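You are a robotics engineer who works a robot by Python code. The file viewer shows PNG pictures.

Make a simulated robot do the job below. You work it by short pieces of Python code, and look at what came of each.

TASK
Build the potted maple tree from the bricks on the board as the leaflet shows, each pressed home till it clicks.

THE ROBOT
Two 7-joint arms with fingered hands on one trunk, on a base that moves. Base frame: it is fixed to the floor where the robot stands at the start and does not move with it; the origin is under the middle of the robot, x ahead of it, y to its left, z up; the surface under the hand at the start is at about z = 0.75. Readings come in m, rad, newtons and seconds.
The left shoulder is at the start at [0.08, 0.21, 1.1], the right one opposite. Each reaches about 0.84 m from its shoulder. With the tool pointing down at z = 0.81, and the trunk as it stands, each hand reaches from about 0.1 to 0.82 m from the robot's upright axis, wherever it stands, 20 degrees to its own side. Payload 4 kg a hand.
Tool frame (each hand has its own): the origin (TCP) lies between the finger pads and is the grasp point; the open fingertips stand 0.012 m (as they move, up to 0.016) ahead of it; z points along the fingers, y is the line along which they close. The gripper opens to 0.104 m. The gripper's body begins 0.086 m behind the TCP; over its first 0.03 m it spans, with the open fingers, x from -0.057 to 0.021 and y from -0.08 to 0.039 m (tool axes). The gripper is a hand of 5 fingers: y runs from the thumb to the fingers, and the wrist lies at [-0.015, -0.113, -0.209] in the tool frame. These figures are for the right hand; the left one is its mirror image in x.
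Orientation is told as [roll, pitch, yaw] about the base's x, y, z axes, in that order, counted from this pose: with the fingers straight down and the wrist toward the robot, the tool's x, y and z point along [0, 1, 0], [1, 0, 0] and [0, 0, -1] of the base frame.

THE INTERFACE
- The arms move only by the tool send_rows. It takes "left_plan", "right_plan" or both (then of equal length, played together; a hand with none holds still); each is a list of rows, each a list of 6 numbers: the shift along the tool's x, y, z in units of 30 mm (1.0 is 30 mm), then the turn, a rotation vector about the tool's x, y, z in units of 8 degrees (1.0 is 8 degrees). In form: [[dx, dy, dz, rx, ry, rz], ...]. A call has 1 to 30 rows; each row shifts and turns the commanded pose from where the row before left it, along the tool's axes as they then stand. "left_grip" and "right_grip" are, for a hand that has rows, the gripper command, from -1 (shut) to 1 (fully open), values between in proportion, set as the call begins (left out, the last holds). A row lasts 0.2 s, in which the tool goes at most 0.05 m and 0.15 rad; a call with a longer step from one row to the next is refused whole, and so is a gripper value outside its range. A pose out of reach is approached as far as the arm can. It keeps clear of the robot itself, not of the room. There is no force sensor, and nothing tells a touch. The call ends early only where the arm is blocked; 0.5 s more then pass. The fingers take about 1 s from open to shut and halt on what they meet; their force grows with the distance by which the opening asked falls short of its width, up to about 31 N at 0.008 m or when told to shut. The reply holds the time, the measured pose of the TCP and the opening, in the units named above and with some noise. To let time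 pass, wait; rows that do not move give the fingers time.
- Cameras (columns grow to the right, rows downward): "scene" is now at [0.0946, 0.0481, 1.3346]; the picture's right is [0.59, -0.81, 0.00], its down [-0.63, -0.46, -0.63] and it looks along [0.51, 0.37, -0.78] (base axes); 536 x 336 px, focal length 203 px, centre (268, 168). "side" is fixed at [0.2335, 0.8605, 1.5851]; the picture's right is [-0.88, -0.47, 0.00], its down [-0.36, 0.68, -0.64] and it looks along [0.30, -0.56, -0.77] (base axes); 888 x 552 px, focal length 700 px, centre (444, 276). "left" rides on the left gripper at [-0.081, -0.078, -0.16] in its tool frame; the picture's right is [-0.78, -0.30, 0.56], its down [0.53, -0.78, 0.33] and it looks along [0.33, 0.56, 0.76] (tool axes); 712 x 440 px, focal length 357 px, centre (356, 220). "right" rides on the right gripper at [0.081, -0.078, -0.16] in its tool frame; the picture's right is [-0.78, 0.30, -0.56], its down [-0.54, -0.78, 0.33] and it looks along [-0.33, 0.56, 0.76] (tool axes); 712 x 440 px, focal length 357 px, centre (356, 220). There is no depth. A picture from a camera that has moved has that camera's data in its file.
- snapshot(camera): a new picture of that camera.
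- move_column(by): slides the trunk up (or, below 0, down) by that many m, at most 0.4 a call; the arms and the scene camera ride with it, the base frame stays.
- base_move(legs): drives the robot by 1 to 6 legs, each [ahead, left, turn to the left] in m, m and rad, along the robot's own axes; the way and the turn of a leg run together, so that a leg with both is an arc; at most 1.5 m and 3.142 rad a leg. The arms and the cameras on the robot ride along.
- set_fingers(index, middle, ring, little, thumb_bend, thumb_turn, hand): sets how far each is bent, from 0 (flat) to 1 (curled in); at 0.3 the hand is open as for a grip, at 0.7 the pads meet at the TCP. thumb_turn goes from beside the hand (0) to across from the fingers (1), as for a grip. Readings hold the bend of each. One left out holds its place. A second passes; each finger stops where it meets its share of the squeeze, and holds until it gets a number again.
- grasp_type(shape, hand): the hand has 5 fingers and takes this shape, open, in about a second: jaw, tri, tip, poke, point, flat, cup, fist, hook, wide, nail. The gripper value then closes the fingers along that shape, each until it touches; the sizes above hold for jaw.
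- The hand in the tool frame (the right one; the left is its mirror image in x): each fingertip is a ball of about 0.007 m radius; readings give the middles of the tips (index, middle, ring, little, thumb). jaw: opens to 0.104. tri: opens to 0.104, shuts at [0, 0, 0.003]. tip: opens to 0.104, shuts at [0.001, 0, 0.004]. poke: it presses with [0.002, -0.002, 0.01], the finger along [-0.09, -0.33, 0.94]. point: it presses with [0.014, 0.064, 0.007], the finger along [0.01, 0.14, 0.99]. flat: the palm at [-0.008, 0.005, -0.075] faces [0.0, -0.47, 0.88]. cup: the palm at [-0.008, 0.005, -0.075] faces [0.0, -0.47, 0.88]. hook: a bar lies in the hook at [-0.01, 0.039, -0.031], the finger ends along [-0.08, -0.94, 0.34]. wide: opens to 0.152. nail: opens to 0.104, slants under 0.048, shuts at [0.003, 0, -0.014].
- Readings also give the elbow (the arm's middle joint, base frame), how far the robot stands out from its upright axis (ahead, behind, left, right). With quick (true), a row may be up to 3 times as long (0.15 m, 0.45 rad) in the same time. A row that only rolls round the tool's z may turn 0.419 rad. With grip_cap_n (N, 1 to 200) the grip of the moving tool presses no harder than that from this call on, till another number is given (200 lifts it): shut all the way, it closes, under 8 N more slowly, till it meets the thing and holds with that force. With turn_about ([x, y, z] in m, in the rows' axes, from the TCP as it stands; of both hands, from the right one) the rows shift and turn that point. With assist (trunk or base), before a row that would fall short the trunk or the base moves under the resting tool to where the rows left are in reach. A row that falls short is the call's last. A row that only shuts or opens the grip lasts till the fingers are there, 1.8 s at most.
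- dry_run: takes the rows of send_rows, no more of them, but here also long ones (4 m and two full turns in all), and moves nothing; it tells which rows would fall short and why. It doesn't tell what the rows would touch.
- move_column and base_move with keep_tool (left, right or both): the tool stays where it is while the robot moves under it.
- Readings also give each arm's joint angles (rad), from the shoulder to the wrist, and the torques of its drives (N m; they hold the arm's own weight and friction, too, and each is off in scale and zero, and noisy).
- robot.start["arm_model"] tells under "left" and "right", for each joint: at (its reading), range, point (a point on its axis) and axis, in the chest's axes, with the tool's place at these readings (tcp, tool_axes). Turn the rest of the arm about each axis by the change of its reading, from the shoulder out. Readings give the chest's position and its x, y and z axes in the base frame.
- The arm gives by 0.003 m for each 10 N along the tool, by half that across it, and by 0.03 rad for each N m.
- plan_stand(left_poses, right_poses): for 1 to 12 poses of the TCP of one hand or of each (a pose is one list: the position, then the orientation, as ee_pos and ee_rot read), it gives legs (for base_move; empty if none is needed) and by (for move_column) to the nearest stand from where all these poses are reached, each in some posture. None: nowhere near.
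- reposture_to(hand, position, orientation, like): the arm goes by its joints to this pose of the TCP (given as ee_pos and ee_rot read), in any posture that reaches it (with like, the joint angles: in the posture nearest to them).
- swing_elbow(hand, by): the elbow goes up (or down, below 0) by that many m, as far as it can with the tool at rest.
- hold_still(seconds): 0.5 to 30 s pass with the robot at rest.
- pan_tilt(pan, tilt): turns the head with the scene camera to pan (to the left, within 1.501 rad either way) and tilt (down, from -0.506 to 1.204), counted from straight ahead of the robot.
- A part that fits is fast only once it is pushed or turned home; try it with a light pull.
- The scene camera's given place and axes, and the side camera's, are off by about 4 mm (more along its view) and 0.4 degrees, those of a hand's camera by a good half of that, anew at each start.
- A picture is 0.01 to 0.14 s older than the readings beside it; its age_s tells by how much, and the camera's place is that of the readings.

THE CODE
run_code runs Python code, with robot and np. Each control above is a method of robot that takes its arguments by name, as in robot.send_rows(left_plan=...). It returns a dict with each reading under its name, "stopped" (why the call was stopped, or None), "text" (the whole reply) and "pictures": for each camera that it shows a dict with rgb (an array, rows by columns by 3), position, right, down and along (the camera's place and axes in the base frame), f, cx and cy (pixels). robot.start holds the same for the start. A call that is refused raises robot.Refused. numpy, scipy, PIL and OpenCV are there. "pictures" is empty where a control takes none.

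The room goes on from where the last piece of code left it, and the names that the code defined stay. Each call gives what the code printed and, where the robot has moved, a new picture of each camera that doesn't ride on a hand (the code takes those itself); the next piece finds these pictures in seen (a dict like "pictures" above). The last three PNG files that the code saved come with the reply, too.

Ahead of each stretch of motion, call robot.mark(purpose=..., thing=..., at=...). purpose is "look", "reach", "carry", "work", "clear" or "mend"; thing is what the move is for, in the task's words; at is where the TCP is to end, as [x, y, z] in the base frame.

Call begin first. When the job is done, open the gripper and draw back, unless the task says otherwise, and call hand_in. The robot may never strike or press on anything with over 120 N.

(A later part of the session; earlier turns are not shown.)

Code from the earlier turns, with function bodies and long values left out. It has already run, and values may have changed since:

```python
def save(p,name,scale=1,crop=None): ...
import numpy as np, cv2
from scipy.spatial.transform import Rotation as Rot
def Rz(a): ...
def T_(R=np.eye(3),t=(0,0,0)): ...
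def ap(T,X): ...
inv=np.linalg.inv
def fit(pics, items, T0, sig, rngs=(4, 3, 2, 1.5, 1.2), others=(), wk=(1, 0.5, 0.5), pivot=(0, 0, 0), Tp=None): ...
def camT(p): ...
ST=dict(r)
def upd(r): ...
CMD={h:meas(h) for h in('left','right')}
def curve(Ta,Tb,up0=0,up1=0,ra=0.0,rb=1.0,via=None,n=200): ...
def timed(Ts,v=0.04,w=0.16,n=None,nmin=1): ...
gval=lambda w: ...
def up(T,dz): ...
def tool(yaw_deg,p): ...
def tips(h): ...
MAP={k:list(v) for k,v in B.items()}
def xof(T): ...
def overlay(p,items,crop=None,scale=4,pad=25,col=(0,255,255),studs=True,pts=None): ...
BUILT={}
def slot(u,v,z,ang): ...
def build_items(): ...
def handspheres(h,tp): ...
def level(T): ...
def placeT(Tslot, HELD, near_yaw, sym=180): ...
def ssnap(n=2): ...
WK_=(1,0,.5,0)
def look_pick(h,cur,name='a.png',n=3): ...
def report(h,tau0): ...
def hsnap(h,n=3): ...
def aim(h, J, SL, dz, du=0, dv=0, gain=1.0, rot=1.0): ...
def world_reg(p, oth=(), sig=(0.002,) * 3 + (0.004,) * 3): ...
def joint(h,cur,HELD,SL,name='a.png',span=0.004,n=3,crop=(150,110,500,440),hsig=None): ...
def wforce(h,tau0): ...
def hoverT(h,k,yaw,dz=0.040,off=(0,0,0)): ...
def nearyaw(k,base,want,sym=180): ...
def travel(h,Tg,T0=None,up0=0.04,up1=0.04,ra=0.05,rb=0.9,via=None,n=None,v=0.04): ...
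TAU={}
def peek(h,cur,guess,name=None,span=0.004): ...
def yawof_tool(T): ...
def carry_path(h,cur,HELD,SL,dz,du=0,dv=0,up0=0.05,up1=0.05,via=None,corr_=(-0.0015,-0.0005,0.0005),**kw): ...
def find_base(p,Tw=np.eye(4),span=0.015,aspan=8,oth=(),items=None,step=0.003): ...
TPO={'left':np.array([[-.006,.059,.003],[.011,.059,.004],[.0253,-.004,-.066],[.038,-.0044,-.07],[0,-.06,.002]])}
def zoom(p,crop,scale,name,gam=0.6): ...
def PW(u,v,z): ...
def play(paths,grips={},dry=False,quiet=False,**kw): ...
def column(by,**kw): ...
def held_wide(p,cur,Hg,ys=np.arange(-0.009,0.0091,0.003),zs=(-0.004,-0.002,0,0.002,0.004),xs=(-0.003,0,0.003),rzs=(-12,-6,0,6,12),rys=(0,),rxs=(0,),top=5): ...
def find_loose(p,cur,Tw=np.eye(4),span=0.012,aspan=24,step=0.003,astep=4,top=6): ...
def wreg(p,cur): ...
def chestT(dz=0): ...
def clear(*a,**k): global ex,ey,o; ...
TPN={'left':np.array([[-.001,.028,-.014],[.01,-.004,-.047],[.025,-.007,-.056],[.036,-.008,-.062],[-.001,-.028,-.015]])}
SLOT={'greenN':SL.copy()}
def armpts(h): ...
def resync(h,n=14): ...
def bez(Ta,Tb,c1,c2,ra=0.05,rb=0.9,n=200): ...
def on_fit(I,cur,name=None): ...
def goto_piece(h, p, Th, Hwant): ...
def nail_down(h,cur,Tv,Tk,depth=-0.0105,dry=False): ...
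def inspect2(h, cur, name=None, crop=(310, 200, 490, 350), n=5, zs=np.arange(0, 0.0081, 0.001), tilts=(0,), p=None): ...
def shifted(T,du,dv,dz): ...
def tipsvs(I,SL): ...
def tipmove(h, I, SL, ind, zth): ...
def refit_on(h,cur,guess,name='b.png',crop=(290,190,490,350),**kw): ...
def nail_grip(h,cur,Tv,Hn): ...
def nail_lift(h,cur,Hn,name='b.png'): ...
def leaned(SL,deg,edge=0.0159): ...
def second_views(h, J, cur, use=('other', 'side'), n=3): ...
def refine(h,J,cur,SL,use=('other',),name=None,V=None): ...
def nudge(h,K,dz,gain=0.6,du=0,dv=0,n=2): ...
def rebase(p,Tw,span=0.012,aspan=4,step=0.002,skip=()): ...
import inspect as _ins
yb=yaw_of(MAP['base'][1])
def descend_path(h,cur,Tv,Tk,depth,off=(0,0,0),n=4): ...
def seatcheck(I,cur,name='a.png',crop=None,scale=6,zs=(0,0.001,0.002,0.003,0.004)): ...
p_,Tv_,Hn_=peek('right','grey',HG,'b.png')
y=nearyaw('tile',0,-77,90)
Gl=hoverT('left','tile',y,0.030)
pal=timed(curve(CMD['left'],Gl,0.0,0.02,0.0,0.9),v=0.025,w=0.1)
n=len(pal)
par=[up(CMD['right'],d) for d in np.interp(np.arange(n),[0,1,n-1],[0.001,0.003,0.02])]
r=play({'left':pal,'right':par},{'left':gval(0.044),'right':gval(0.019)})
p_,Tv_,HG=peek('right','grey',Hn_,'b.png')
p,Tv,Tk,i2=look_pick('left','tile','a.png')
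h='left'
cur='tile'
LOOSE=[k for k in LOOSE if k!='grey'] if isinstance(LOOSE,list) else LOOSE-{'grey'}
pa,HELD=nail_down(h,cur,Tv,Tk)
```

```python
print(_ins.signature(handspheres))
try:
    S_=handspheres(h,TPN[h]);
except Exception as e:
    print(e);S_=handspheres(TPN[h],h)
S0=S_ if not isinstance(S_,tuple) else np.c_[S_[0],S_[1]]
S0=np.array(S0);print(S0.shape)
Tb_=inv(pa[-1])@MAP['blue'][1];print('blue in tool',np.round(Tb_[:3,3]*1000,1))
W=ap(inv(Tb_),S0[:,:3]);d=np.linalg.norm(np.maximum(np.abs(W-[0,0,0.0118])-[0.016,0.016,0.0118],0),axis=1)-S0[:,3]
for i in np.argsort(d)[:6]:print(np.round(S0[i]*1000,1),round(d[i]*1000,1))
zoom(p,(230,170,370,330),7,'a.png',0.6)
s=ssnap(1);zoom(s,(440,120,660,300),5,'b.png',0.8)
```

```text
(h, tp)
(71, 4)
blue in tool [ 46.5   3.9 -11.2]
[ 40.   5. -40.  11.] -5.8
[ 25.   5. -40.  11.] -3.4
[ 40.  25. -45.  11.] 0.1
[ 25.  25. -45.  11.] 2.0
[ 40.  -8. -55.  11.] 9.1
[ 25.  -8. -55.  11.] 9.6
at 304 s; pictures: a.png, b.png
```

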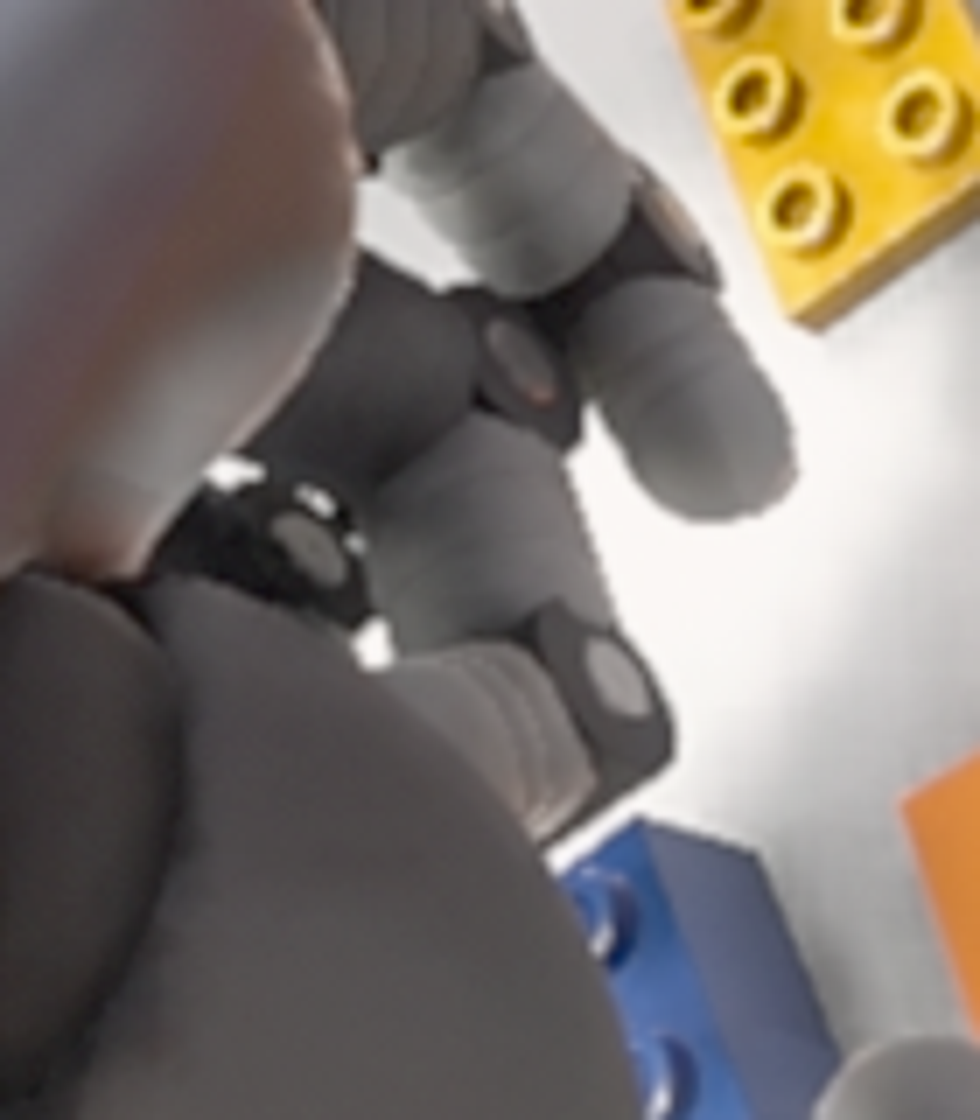

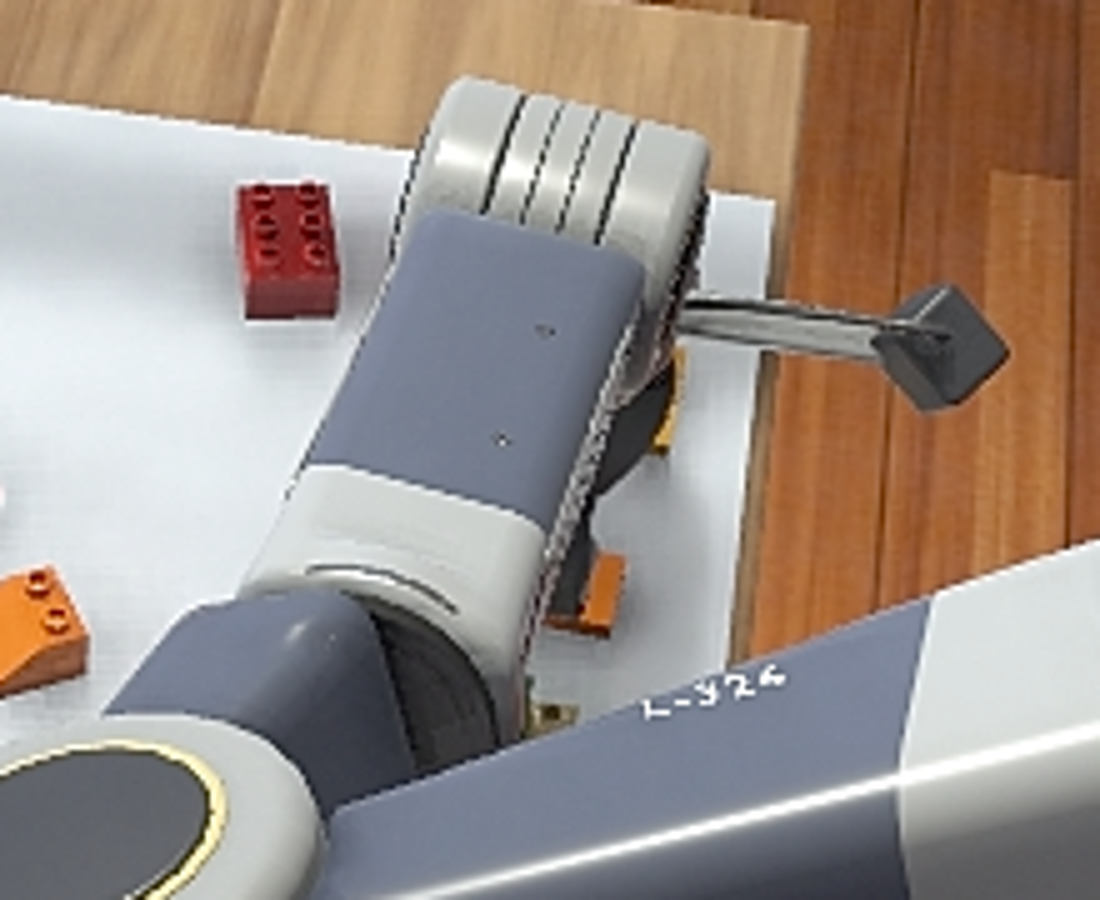

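```python
Tc=inv(p['tool'])@camT(p)
def rayplane(px,xp):
    d=Tc[:3,:3]@np.array([(px[0]-p['cx'])/p['f'],(px[1]-p['cy'])/p['f'],1]);t=(xp-Tc[0,3])/d[0];return np.round((Tc[:3,3]+t*d)*1000,1)
print(np.round(Tc[:3,3]*1000,1))
for nm,px,xs in (('mid DIP',(318.1,266.7),(0,0.002)),('mid PIP',(304.3,221.4),(0,0.002)),('ring PIP',(274.3,248.3),(0.016,0.019))):
    print(nm,[rayplane(px,x_).tolist() for x_ in xs])
```

```text
[ -80.8  -79.4 -161. ]
mid DIP [[0.0, 1.7, -37.8], [2.0, 3.8, -34.7]]
mid PIP [[0.0, 28.4, -38.9], [2.0, 31.1, -35.9]]
ring PIP [[16.0, 19.3, -46.3], [19.0, 22.3, -42.8]]
at 304 s; pictures: none, as the robot has not moved
```

```python
robot.mark(purpose='reach',thing='orange tile',at=pa[-1][:3,3].tolist())
r=play({h:pa},grip_cap_n=5);TAU[h]=ST[h+'_joint torques']
p,Tv,Hn=peek(h,cur,HELD,'a.png');print(np.round(tips(h)[[0,4]]*1000,1))
```

```text
left 5 rows t 305.4 pos [0.4368 0.1101 0.7536] meas-cmd mm [ 0.4 -1.2  2.2] mrad [ 7.  2. -0.] w 0.0438 elbow [0.3819, 0.513, 1.0317]
 in tool [ -2.   -1.7 -10.5] over board 0.4 tilt [-0.1  0.1] 84 90 tcp over board -10.1
[[ -1.6  29.4 -13.9]
 [ -1.2 -29.2 -14.8]]
at 305 s; pictures: scene, side, a.png
```

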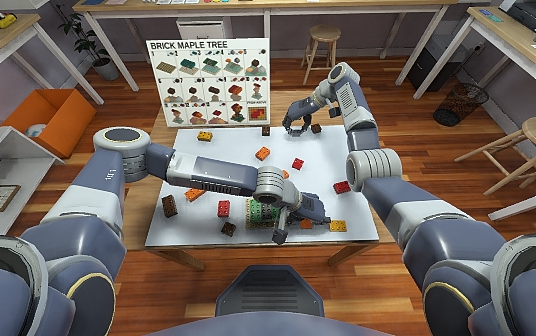

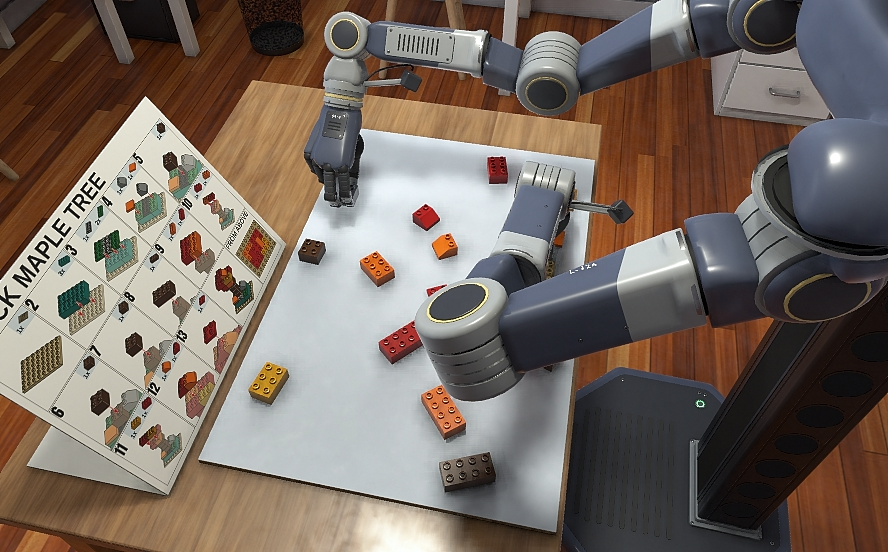

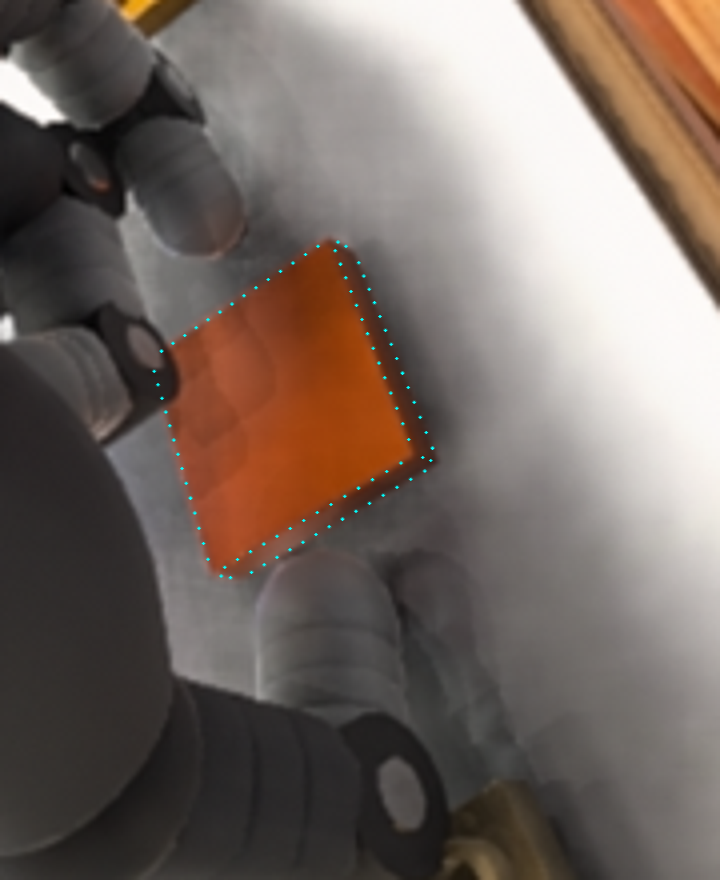

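```python
p,Tv,Hn=nail_grip(h,cur,Tv,Hn)
if abs(Hn[0,3]+0.002)<0.004 and abs(Hn[1,3])<0.005:
    robot.mark(purpose='carry',thing='orange tile',at=up(CMD[h],0.016)[:3,3].tolist())
    HELD=nail_lift(h,cur,Hn,'a.png');print(np.round(np.degrees(Rot.from_matrix(HELD[:3,:3]).as_euler('xyz')),1))
else: save(overlay(p,[(MAP[cur][0],p['tool']@Hn)],(282,180,462,400),4),'a.png')
```

```text
left 2 rows t 306.3 pos [0.4372 0.1091 0.751 ] meas-cmd mm [ 0.8 -2.2  0.8] mrad [ 1. -1. -2.] w 0.0323 elbow [0.3817, 0.5141, 1.027]
 w 0.0323 tips [[-2.2, 21.3, -14.3], [8.5, -2.9, -47.0], [-2.6, -24.4, -14.8]] F tool [ 0.2  0.7 -2.9]
 in tool [ -2.2  -1.2 -10.9] over board 0.1 tilt [-0.  0.] 66 78 tcp over board -10.9
left 2 rows t 307.2 pos [0.4364 0.1109 0.7659] meas-cmd mm [ 0.  -0.4 -0.3] mrad [ 8.  2. -0.] w 0.0253 elbow [0.3867, 0.5156, 1.042]
 w 0.0253 tips [[-1.9, 19.4, -14.3], [8.6, -2.8, -54.6], [-2.1, -23.0, -15.0]] F tool [-0.  -1.2  1.3]
  wide: in tool [-1.6 -0.1 -9. ] rot vs guess (tool axes) [-0.7  2.7 -0.3] 67 74
[179.2   2.5  -1.1]
at 307 s; pictures: scene, side, a.png
```

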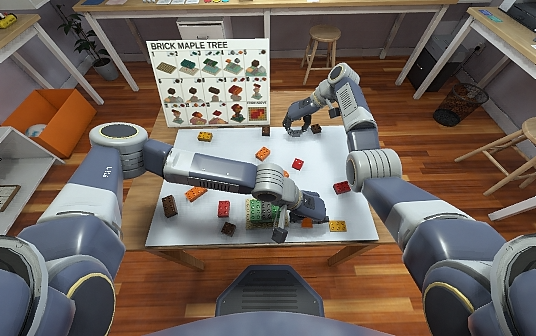

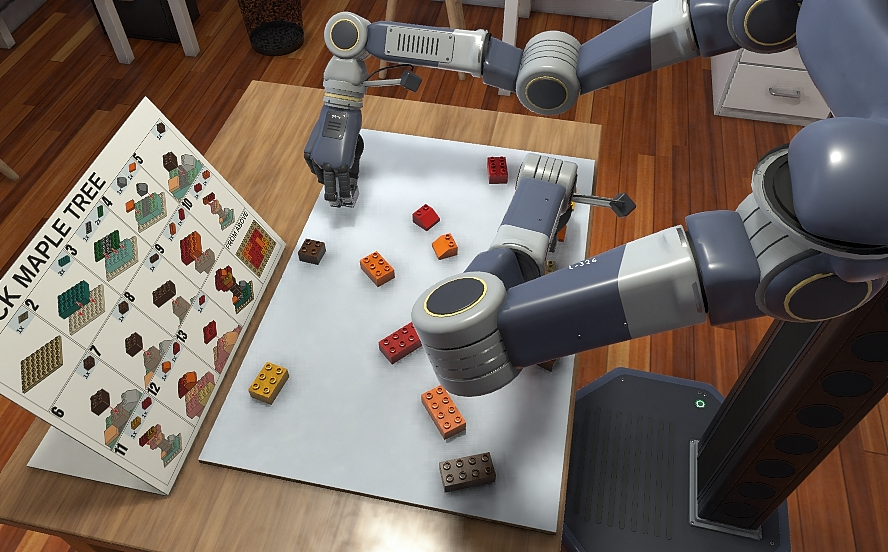

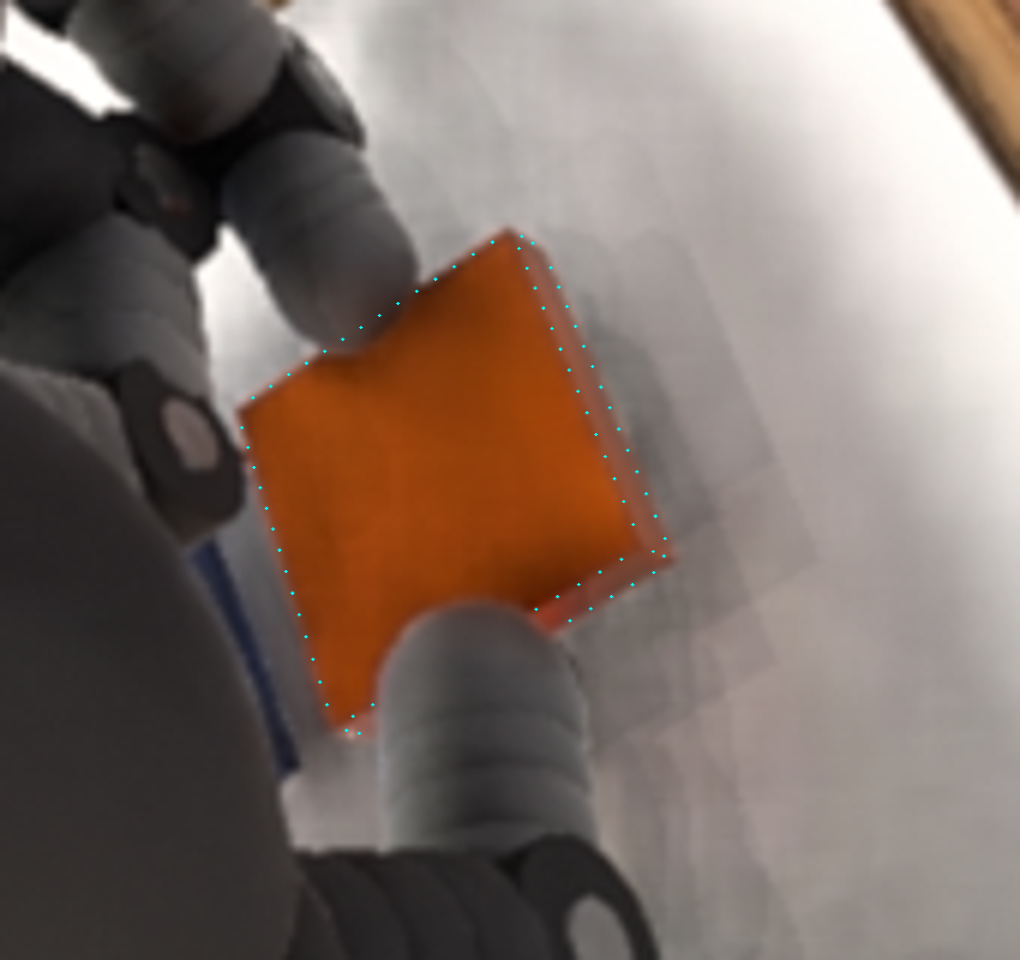

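```python
SLOT['tile']=slot(2,2,0.032,0);SLOT['grey']=slot(6,4,0.032,0)
LOOSE=[k for k in LOOSE if k!='tile']
Tt,a=placeT(MAP['base'][1]@SLOT[cur],HELD,-72,90);SL=SLOT[cur]@T_(Rz(np.radians(a)));SLOT[cur]=SL
Hl=T_(HELD[:3,:3]@Rot.from_euler('y',0,degrees=True).as_matrix(),HELD[:3,3])
G=MAP['base'][1]@T_(t=(0,0,0.019))@SL@inv(HELD);G[:3,3]-=np.array((-0.0015,-0.0005,0.0005))
T0=CMD[h];cv=bez(T0,G,T0[:3,3]+[0,0,0.075],G[:3,3]+MAP['base'][1][:3,:3]@[0.06,0,0.012]);pal=timed(cv,v=0.028)
print(len(pal),clear(h,pal,held=(MAP[cur][0],HELD),tp=tips(h)))
Gr=tool(yb+90+35,PW(0.175,0.07,0.085));par=travel('right',Gr,up0=0.04,up1=0.0,ra=0.2,rb=1.0);n=max(len(par),len(pal))
pal=timed(cv,n=n);par=travel('right',Gr,up0=0.04,up1=0.0,ra=0.2,rb=1.0,n=n)
print(n,clear('right',par,held=(MAP['grey'][0],HG),tp=tips('right')))
play({'left':pal,'right':par},dry=True)
```

```text
9 [(12.3, 'black', 8.0), (12.7, 'greenN', 8.0), (15.4, 'blue', 0.25), (17.8, 'greenF', 6.25)]
12 [(40.5, 'rslope', 5.75), (52.1, 'brownR', 0.0), (56.6, 'red23R', 10.5), (66.2, 'blue', 11.0)]
12 rows every row is in reach
left fingertips at the last pose, as now bent (base frame): [[0.418, 0.242, 0.818], [0.424, 0.266, 0.859], [0.439, 0.273, 0.866], [0.449, 0.278, 0.871], [0.406, 0.281, 0.82]]
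right fingertips at the last pose, as now bent (base frame): [[0.562, 0.11, 0.843], [0.577, 0.1, 0.843], [0.576, 0.072, 0.912], [0.585, 0.064, 0.917], [0.548, 0.076, 0.844]]
at 307 s; pictures: scene, side
```

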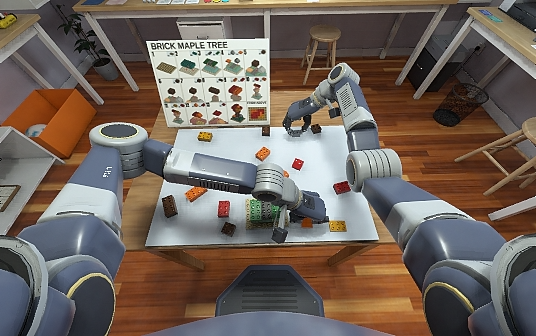

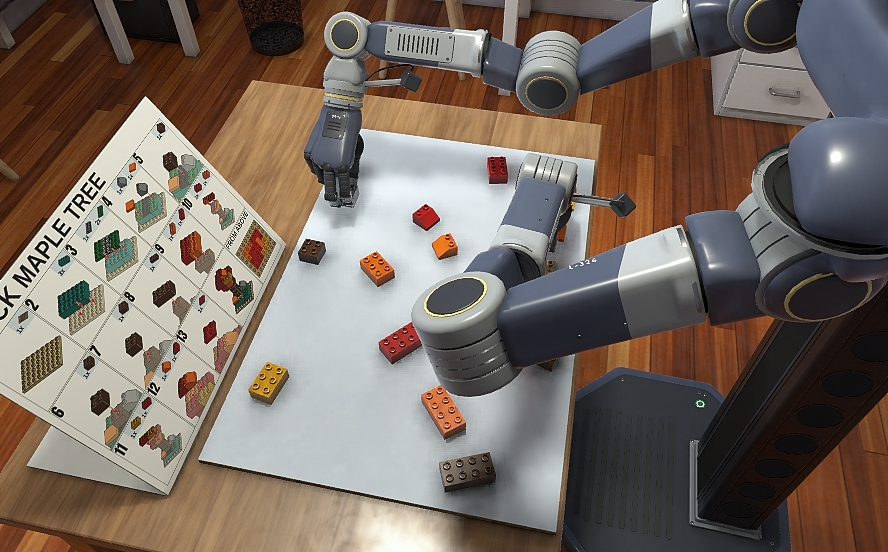

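```python
robot.mark(purpose='carry',thing='orange tile (right hand brings grey slope)',at=G[:3,3].tolist())
r=play({'left':pal,'right':par});print(ST['right_gripper_width'])
J=joint(h,cur,HELD,SL,'a.png',crop=(190,170,440,420))
Ig=dict(p=J['p'],Tb=J['Tb']);seatcheck(Ig,'greenF',None)
pr=hsnap('right',2);save(pr['rgb'],'r.png')
```

```text
left 12 rows t 310.9 pos [0.4122 0.2606 0.8058] meas-cmd mm [-1.9 -0.1  1.7] mrad [ 4. -2.  3.] w 0.026 elbow [0.2729, 0.6362, 1.0873]
right 12 rows t 310.9 pos [0.5596 0.0883 0.8483] meas-cmd mm [ 0.9 -2.6  0.6] mrad [3. 0. 5.] w 0.0208 elbow [0.2947, -0.0375, 0.8402]
0.0208
  world [ 1.56 -0.97 -0.86  0.87  0.83  0.2 ] 579 926 0.3 sd [0.11 0.08 0.28 1.04 1.12 0.44]
  build [-0.42  0.01  0.17 -0.66  0.75 -1.29] 396 822 0.31 sd [0.19 0.11 0.35 2.64 2.58 1.86]
  held [ -0.56   0.77   0.72 -19.78  12.95 -17.81] 52 73 0.32 sd [ 0.52  0.72  1.35 29.7  24.78 13.19]
  in tool [-2.3 -0.8 -9.7] [-1.13  0.74 -1.02]
held vs seat (u,v,z mm; deg): [-0.59 -1.09 19.83] [-0.62 -1.06 -0.8 ]
  seat check (good, z): [(40, np.float64(0.31)), (40, np.float64(0.75)), (45, np.float64(3.02)), (43, np.float64(3.24)), (43, np.float64(3.4))] of 112
at 311 s; pictures: scene, side, a.png, r.png
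```

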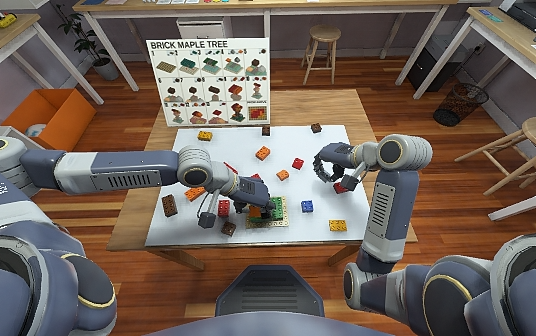

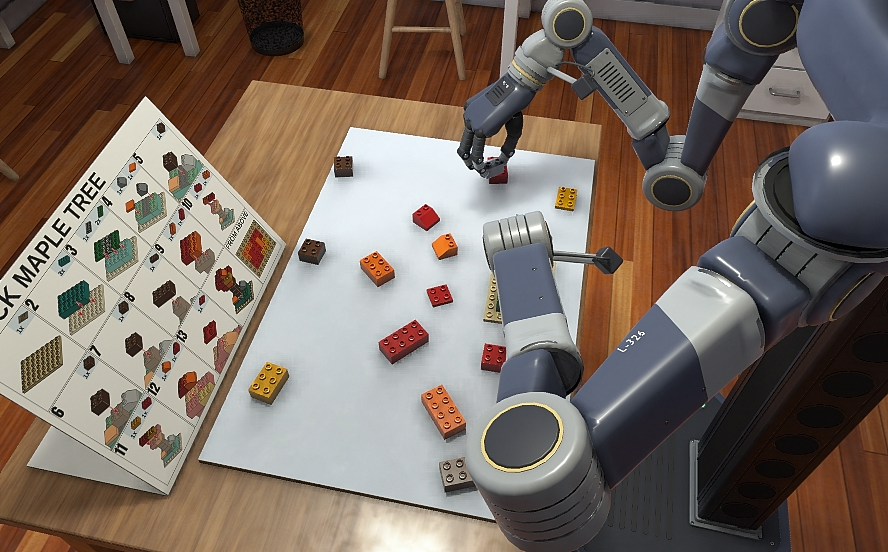

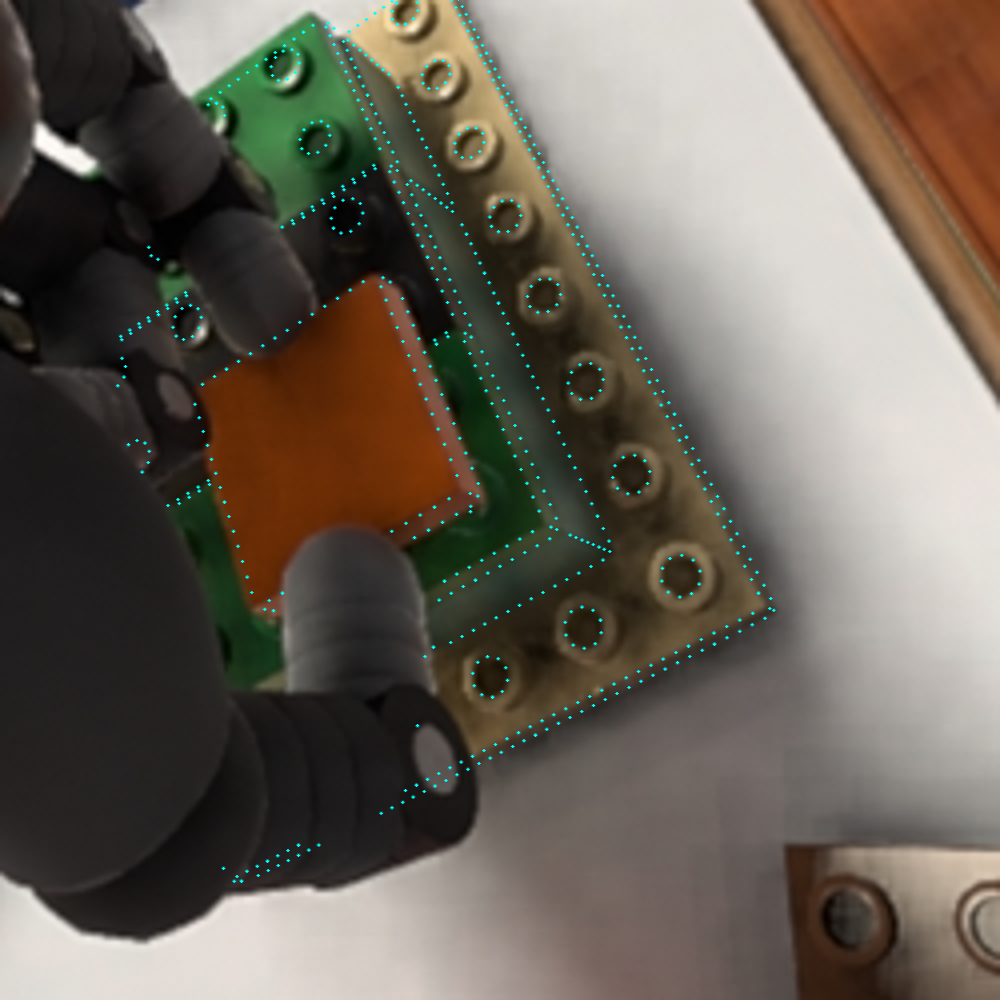

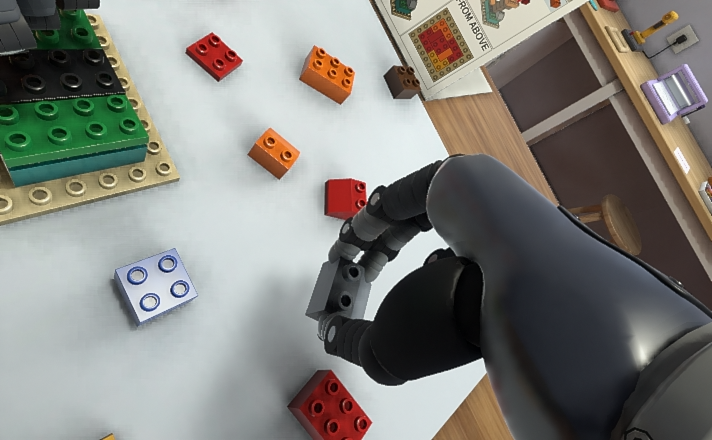

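```python
pr=hsnap('right',5);zoom(pr,(0,50,200,230),6,'a.png',0.7)
Tw,inf=world_reg(pr,[(MAP['grey'][0],pr['tool']@HG)]);rest=[(MAP['base'][0],np.eye(4))]+[(MAP[k][0],T) for k,T in BUILT.items() if k!='greenF']
Tb2,i2=fit([pr],rest,Tw@MAP['base'][1],(.003,.003,.0006,.003,.003,.03),(3,2,1.5,1.2),others=[(MAP['greenF'][0],Tw@MAP['base'][1]@BUILT['greenF'])],wk=WK_);print(np.round(i2['x']*1000,1),i2['good'],i2['n'])
save(overlay(pr,[(s_,Tb2@t) for s_,t in build_items()],(0,50,200,230),6),'b.png')
zoom(J['p'],(290,150,420,260),9,'c.png',0.7)
```

```text
[ 0.1 -0.2  0.6 -0.8 -1.6 -2.3] 405 718
at 311 s; pictures: a.png, b.png, c.png
```

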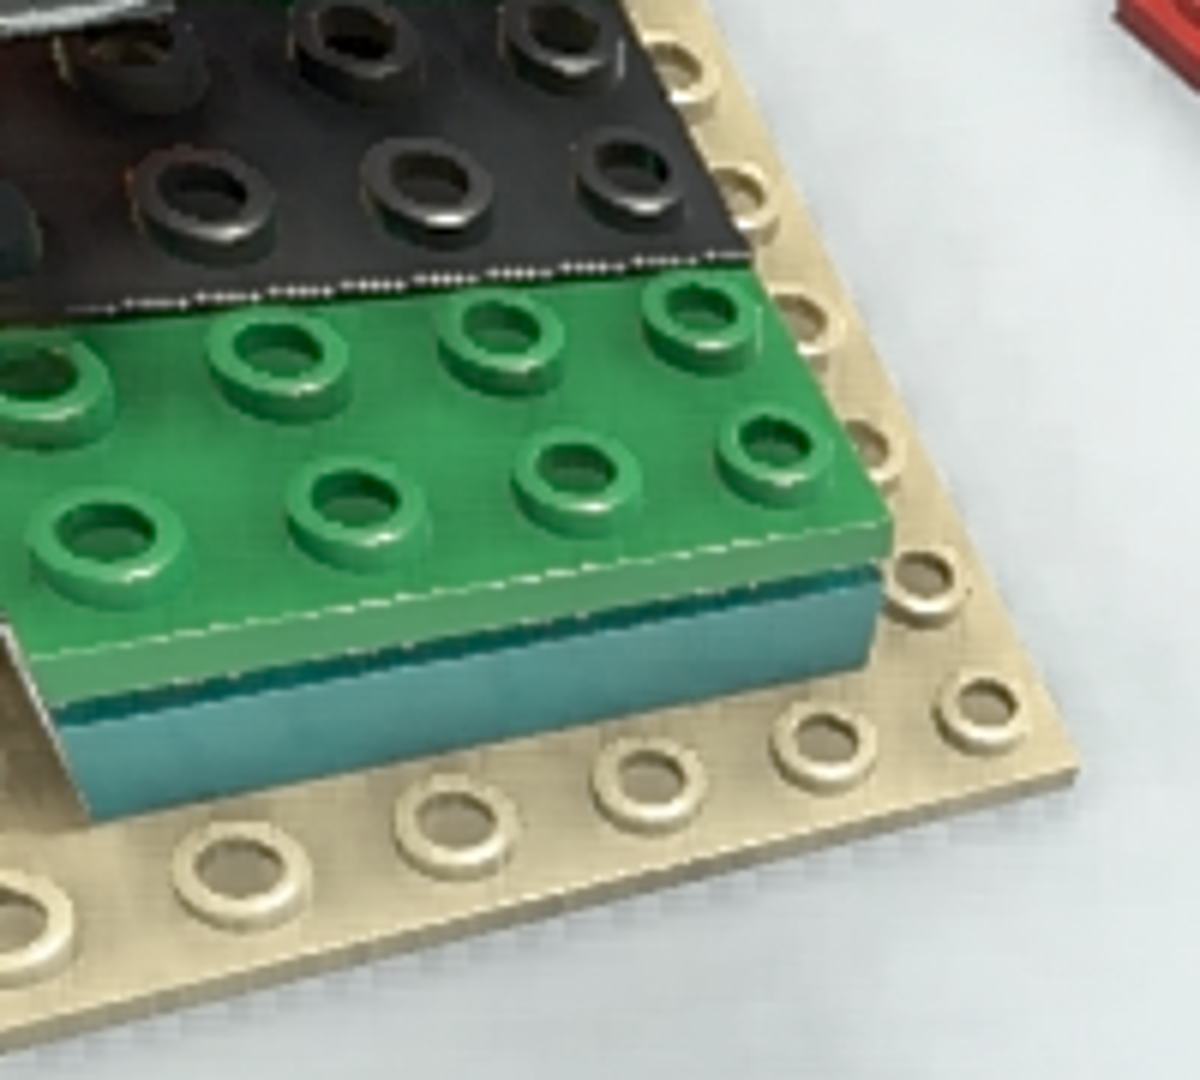

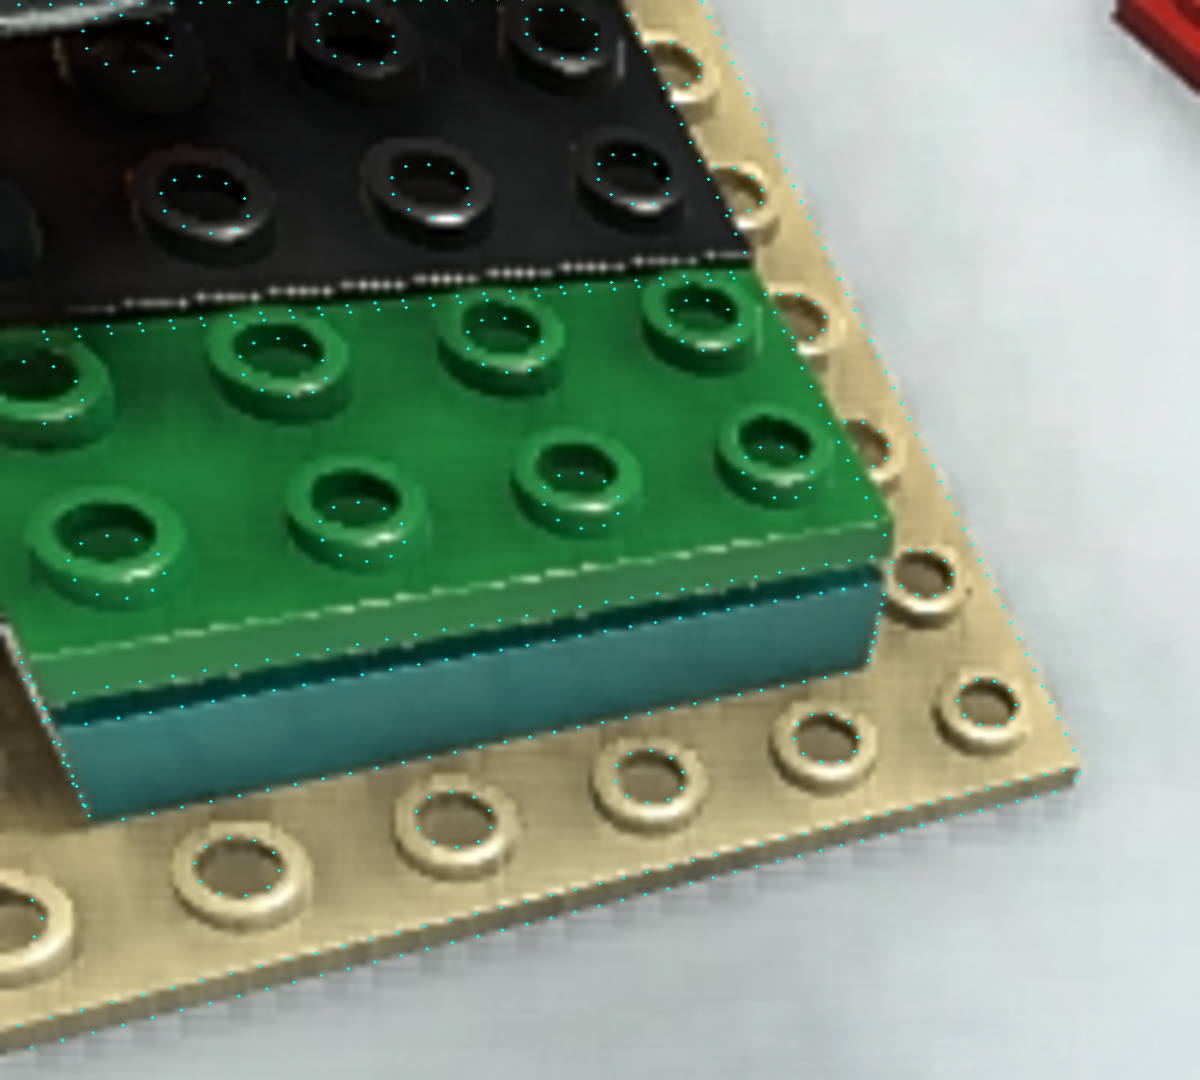

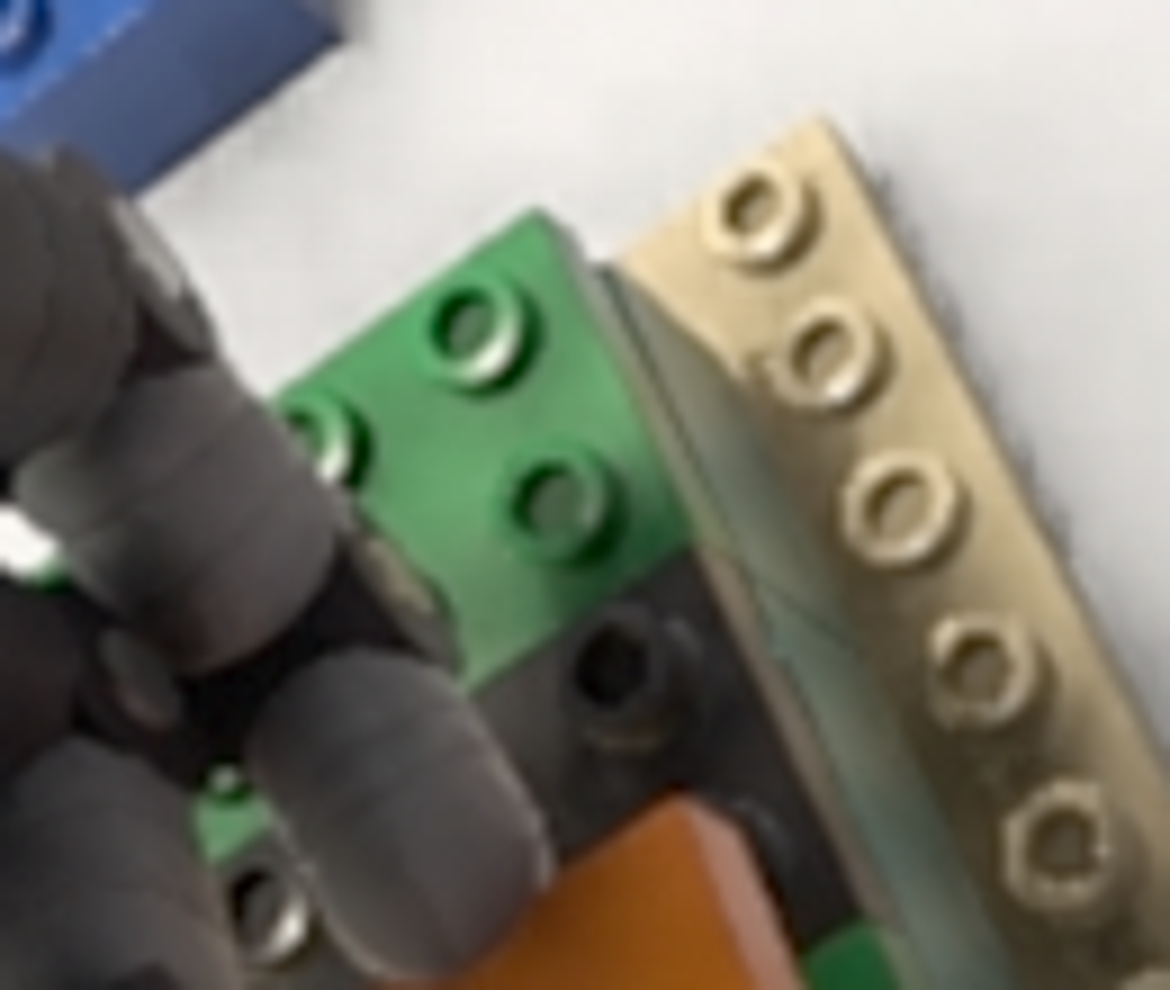

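```python
G=aim(h,J,SL,0.0085,gain=1.0,rot=0.7);T0=CMD[h]
G[:3,3]=T0[:3,3]+(G[:3,3]-T0[:3,3])*np.array([0.7,0.7,1])
pa=[up(G,0.006),up(G,0.002),G]
robot.mark(purpose='carry',thing='orange tile',at=up(G,-0.005)[:3,3].tolist())
r=play({h:pa});TAU[h]=ST[h+'_joint torques']
J=joint(h,cur,J['H'],SL,'a.png',span=0.002,n=5,crop=(250,200,400,370));print(np.round(tipsvs(J,SL)*1000,1))
```

```text
left 3 rows t 312.0 pos [0.4143 0.26   0.7935] meas-cmd mm [-0.6 -0.7  0.7] mrad [ 9. -1.  2.] w 0.026 elbow [0.2774, 0.6314, 1.0823]
  world [ 0.59 -0.2   0.32  0.4   1.04  0.62] 604 973 0.32 sd [0.11 0.08 0.29 1.13 0.78 0.44]
  build [-0.34  0.03 -0.01 -0.89  1.02 -2.36] 379 782 0.33 sd [0.2  0.11 0.36 2.66 2.58 1.74]
  held [-0.43  0.63  1.17 -7.57 -2.81 -2.33] 51 73 0.3 sd [ 0.51  0.6   1.24 29.24 24.78 13.01]
  in tool [ -2.7  -1.5 -10.9] [-0.43 -0.16 -0.13]
held vs seat (u,v,z mm; deg): [-1.07  0.06  9.7 ] [ 0.01 -0.52 -0.37]
[[ 19.9   0.9  12.5]
 [-22.5   0.9  14.5]]
at 312 s; pictures: scene, side, a.png
```

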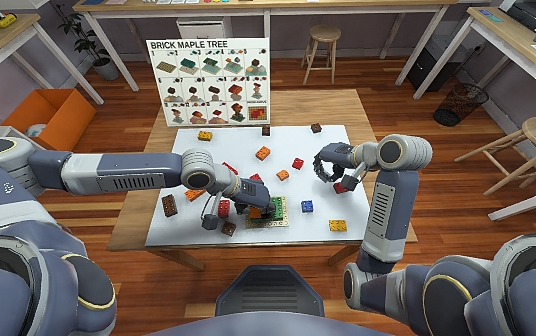

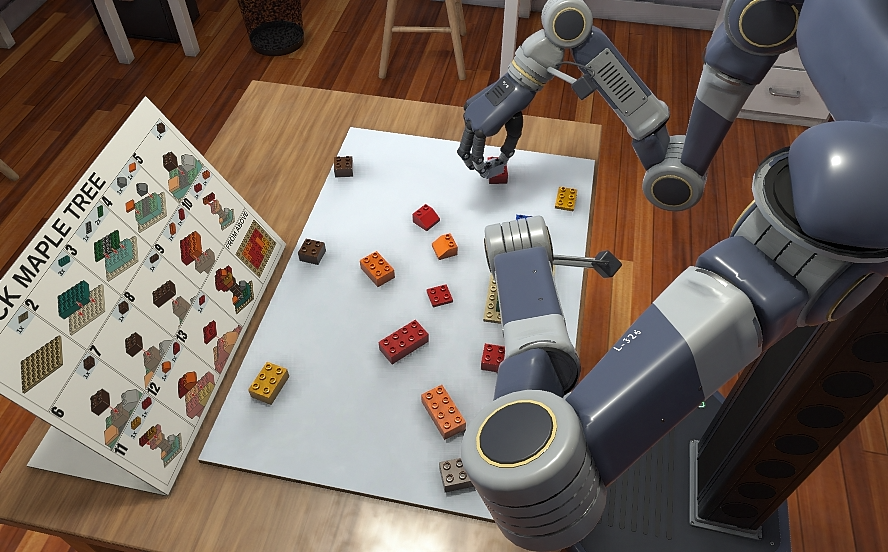

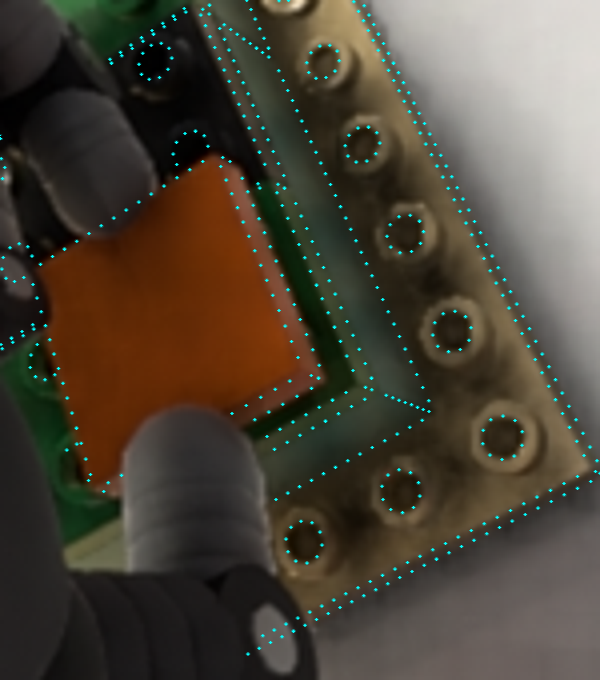

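```python
K=dict(J);K['x']=np.r_[-0.0006,0.00055,0.0088,0,0,0]
pa=nudge(h,K,0.003,gain=0.8,n=3)
r=play({h:pa});print('F',np.round(wforce(h,TAU[h]),1))
J2=joint(h,cur,J['H'],SL,None,span=0.002,n=5);print(np.round(tipsvs(J2,SL)*1000,1))
def los_scan(J,cur,SL,ds=np.arange(-0.003,0.0041,0.001)):
    sh=MAP[cur][0];items=[(s_,J['Tb']@t) for s_,t in build_items()];los=J['Th'][:3,3]-camT(J['p'])[:3,3];los/=np.linalg.norm(los)
    for d_ in ds:
        T=J['Th'].copy();T[:3,3]+=los*d_;T=level(T)
        Th,i=fit([J['p']],[(sh,np.eye(4))],T,(.001,.001,.00005,.02,.02,.03),(1.5,1.2,1.2),others=items,wk=WK_)
        x=xof(inv(J['Tb']@T_(t=SL[:3,3]))@Th@T_(SL[:3,:3].T));print('   ',np.round(x[:3]*1000,2),np.round(np.degrees(x[3:]),1),i['good'],round(i['rms'],3),'in tool',np.round((inv(J['p']['tool'])@Th)[:3,3]*1000,1))
los_scan(J2,cur,SL)
zoom(J2['p'],(300,210,430,350),8,'a.png',0.6)
```

```text
left 3 rows t 313.1 pos [0.414  0.2599 0.7889] meas-cmd mm [-0.7 -0.2  1.9] mrad [ 7. -1.  2.] w 0.0264 elbow [0.2762, 0.6309, 1.0789]
F [ 1.1 -0.1  1.3]
  world [ 1.12 -0.75 -0.06  1.12  0.25 -0.91] 612 973 0.32 sd [0.12 0.08 0.3  1.18 0.71 0.45]
  build [  0.02   0.56  -0.    -0.5    0.52 -17.59] 279 729 0.36 sd [0.22 0.12 0.38 2.7  2.68 1.99]
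  held [-0.33  0.6   1.34  3.85 -4.04  7.12] 55 72 0.3 sd [ 0.5   0.58  1.21 25.87 23.93 12.43]
  in tool [ -3.1  -2.1 -12.2] [ 0.22 -0.23  0.41]
held vs seat (u,v,z mm; deg): [-1.12 -1.66  5.8 ] [ 0.23 -0.37  0.91]
[[ 20.4  -0.2   7.3]
 [-22.2  -0.8   8.7]]
    [-2.35 -2.68  8.3 ] [-0.1  0.4  1.3] 59 0.254 in tool [ -4.2  -3.4 -14.6]
    [-1.95 -2.31  7.47] [0.1 0.3 1.2] 60 0.239 in tool [ -3.8  -3.  -13.8]
    [-1.55 -1.99  6.64] [0.1 0.1 1.1] 60 0.293 in tool [ -3.4  -2.6 -13. ]
    [-1.14 -1.68  5.81] [ 0.1 -0.2  0.9] 54 0.281 in tool [ -3.1  -2.1 -12.2]
    [-0.76 -1.42  4.97] [-0.  -0.4  0.8] 52 0.285 in tool [ -2.8  -1.7 -11.3]
    [-0.38 -1.11  4.14] [-0.  -0.5  0.8] 53 0.337 in tool [ -2.5  -1.3 -10.5]
    [-0.01 -0.81  3.31] [-0.  -0.5  0.7] 50 0.35 in tool [-2.2 -0.9 -9.7]
    [ 0.36 -0.51  2.48] [-0.  -0.5  0.7] 43 0.347 in tool [-1.8 -0.5 -8.9]
at 313 s; pictures: scene, side, a.png
```

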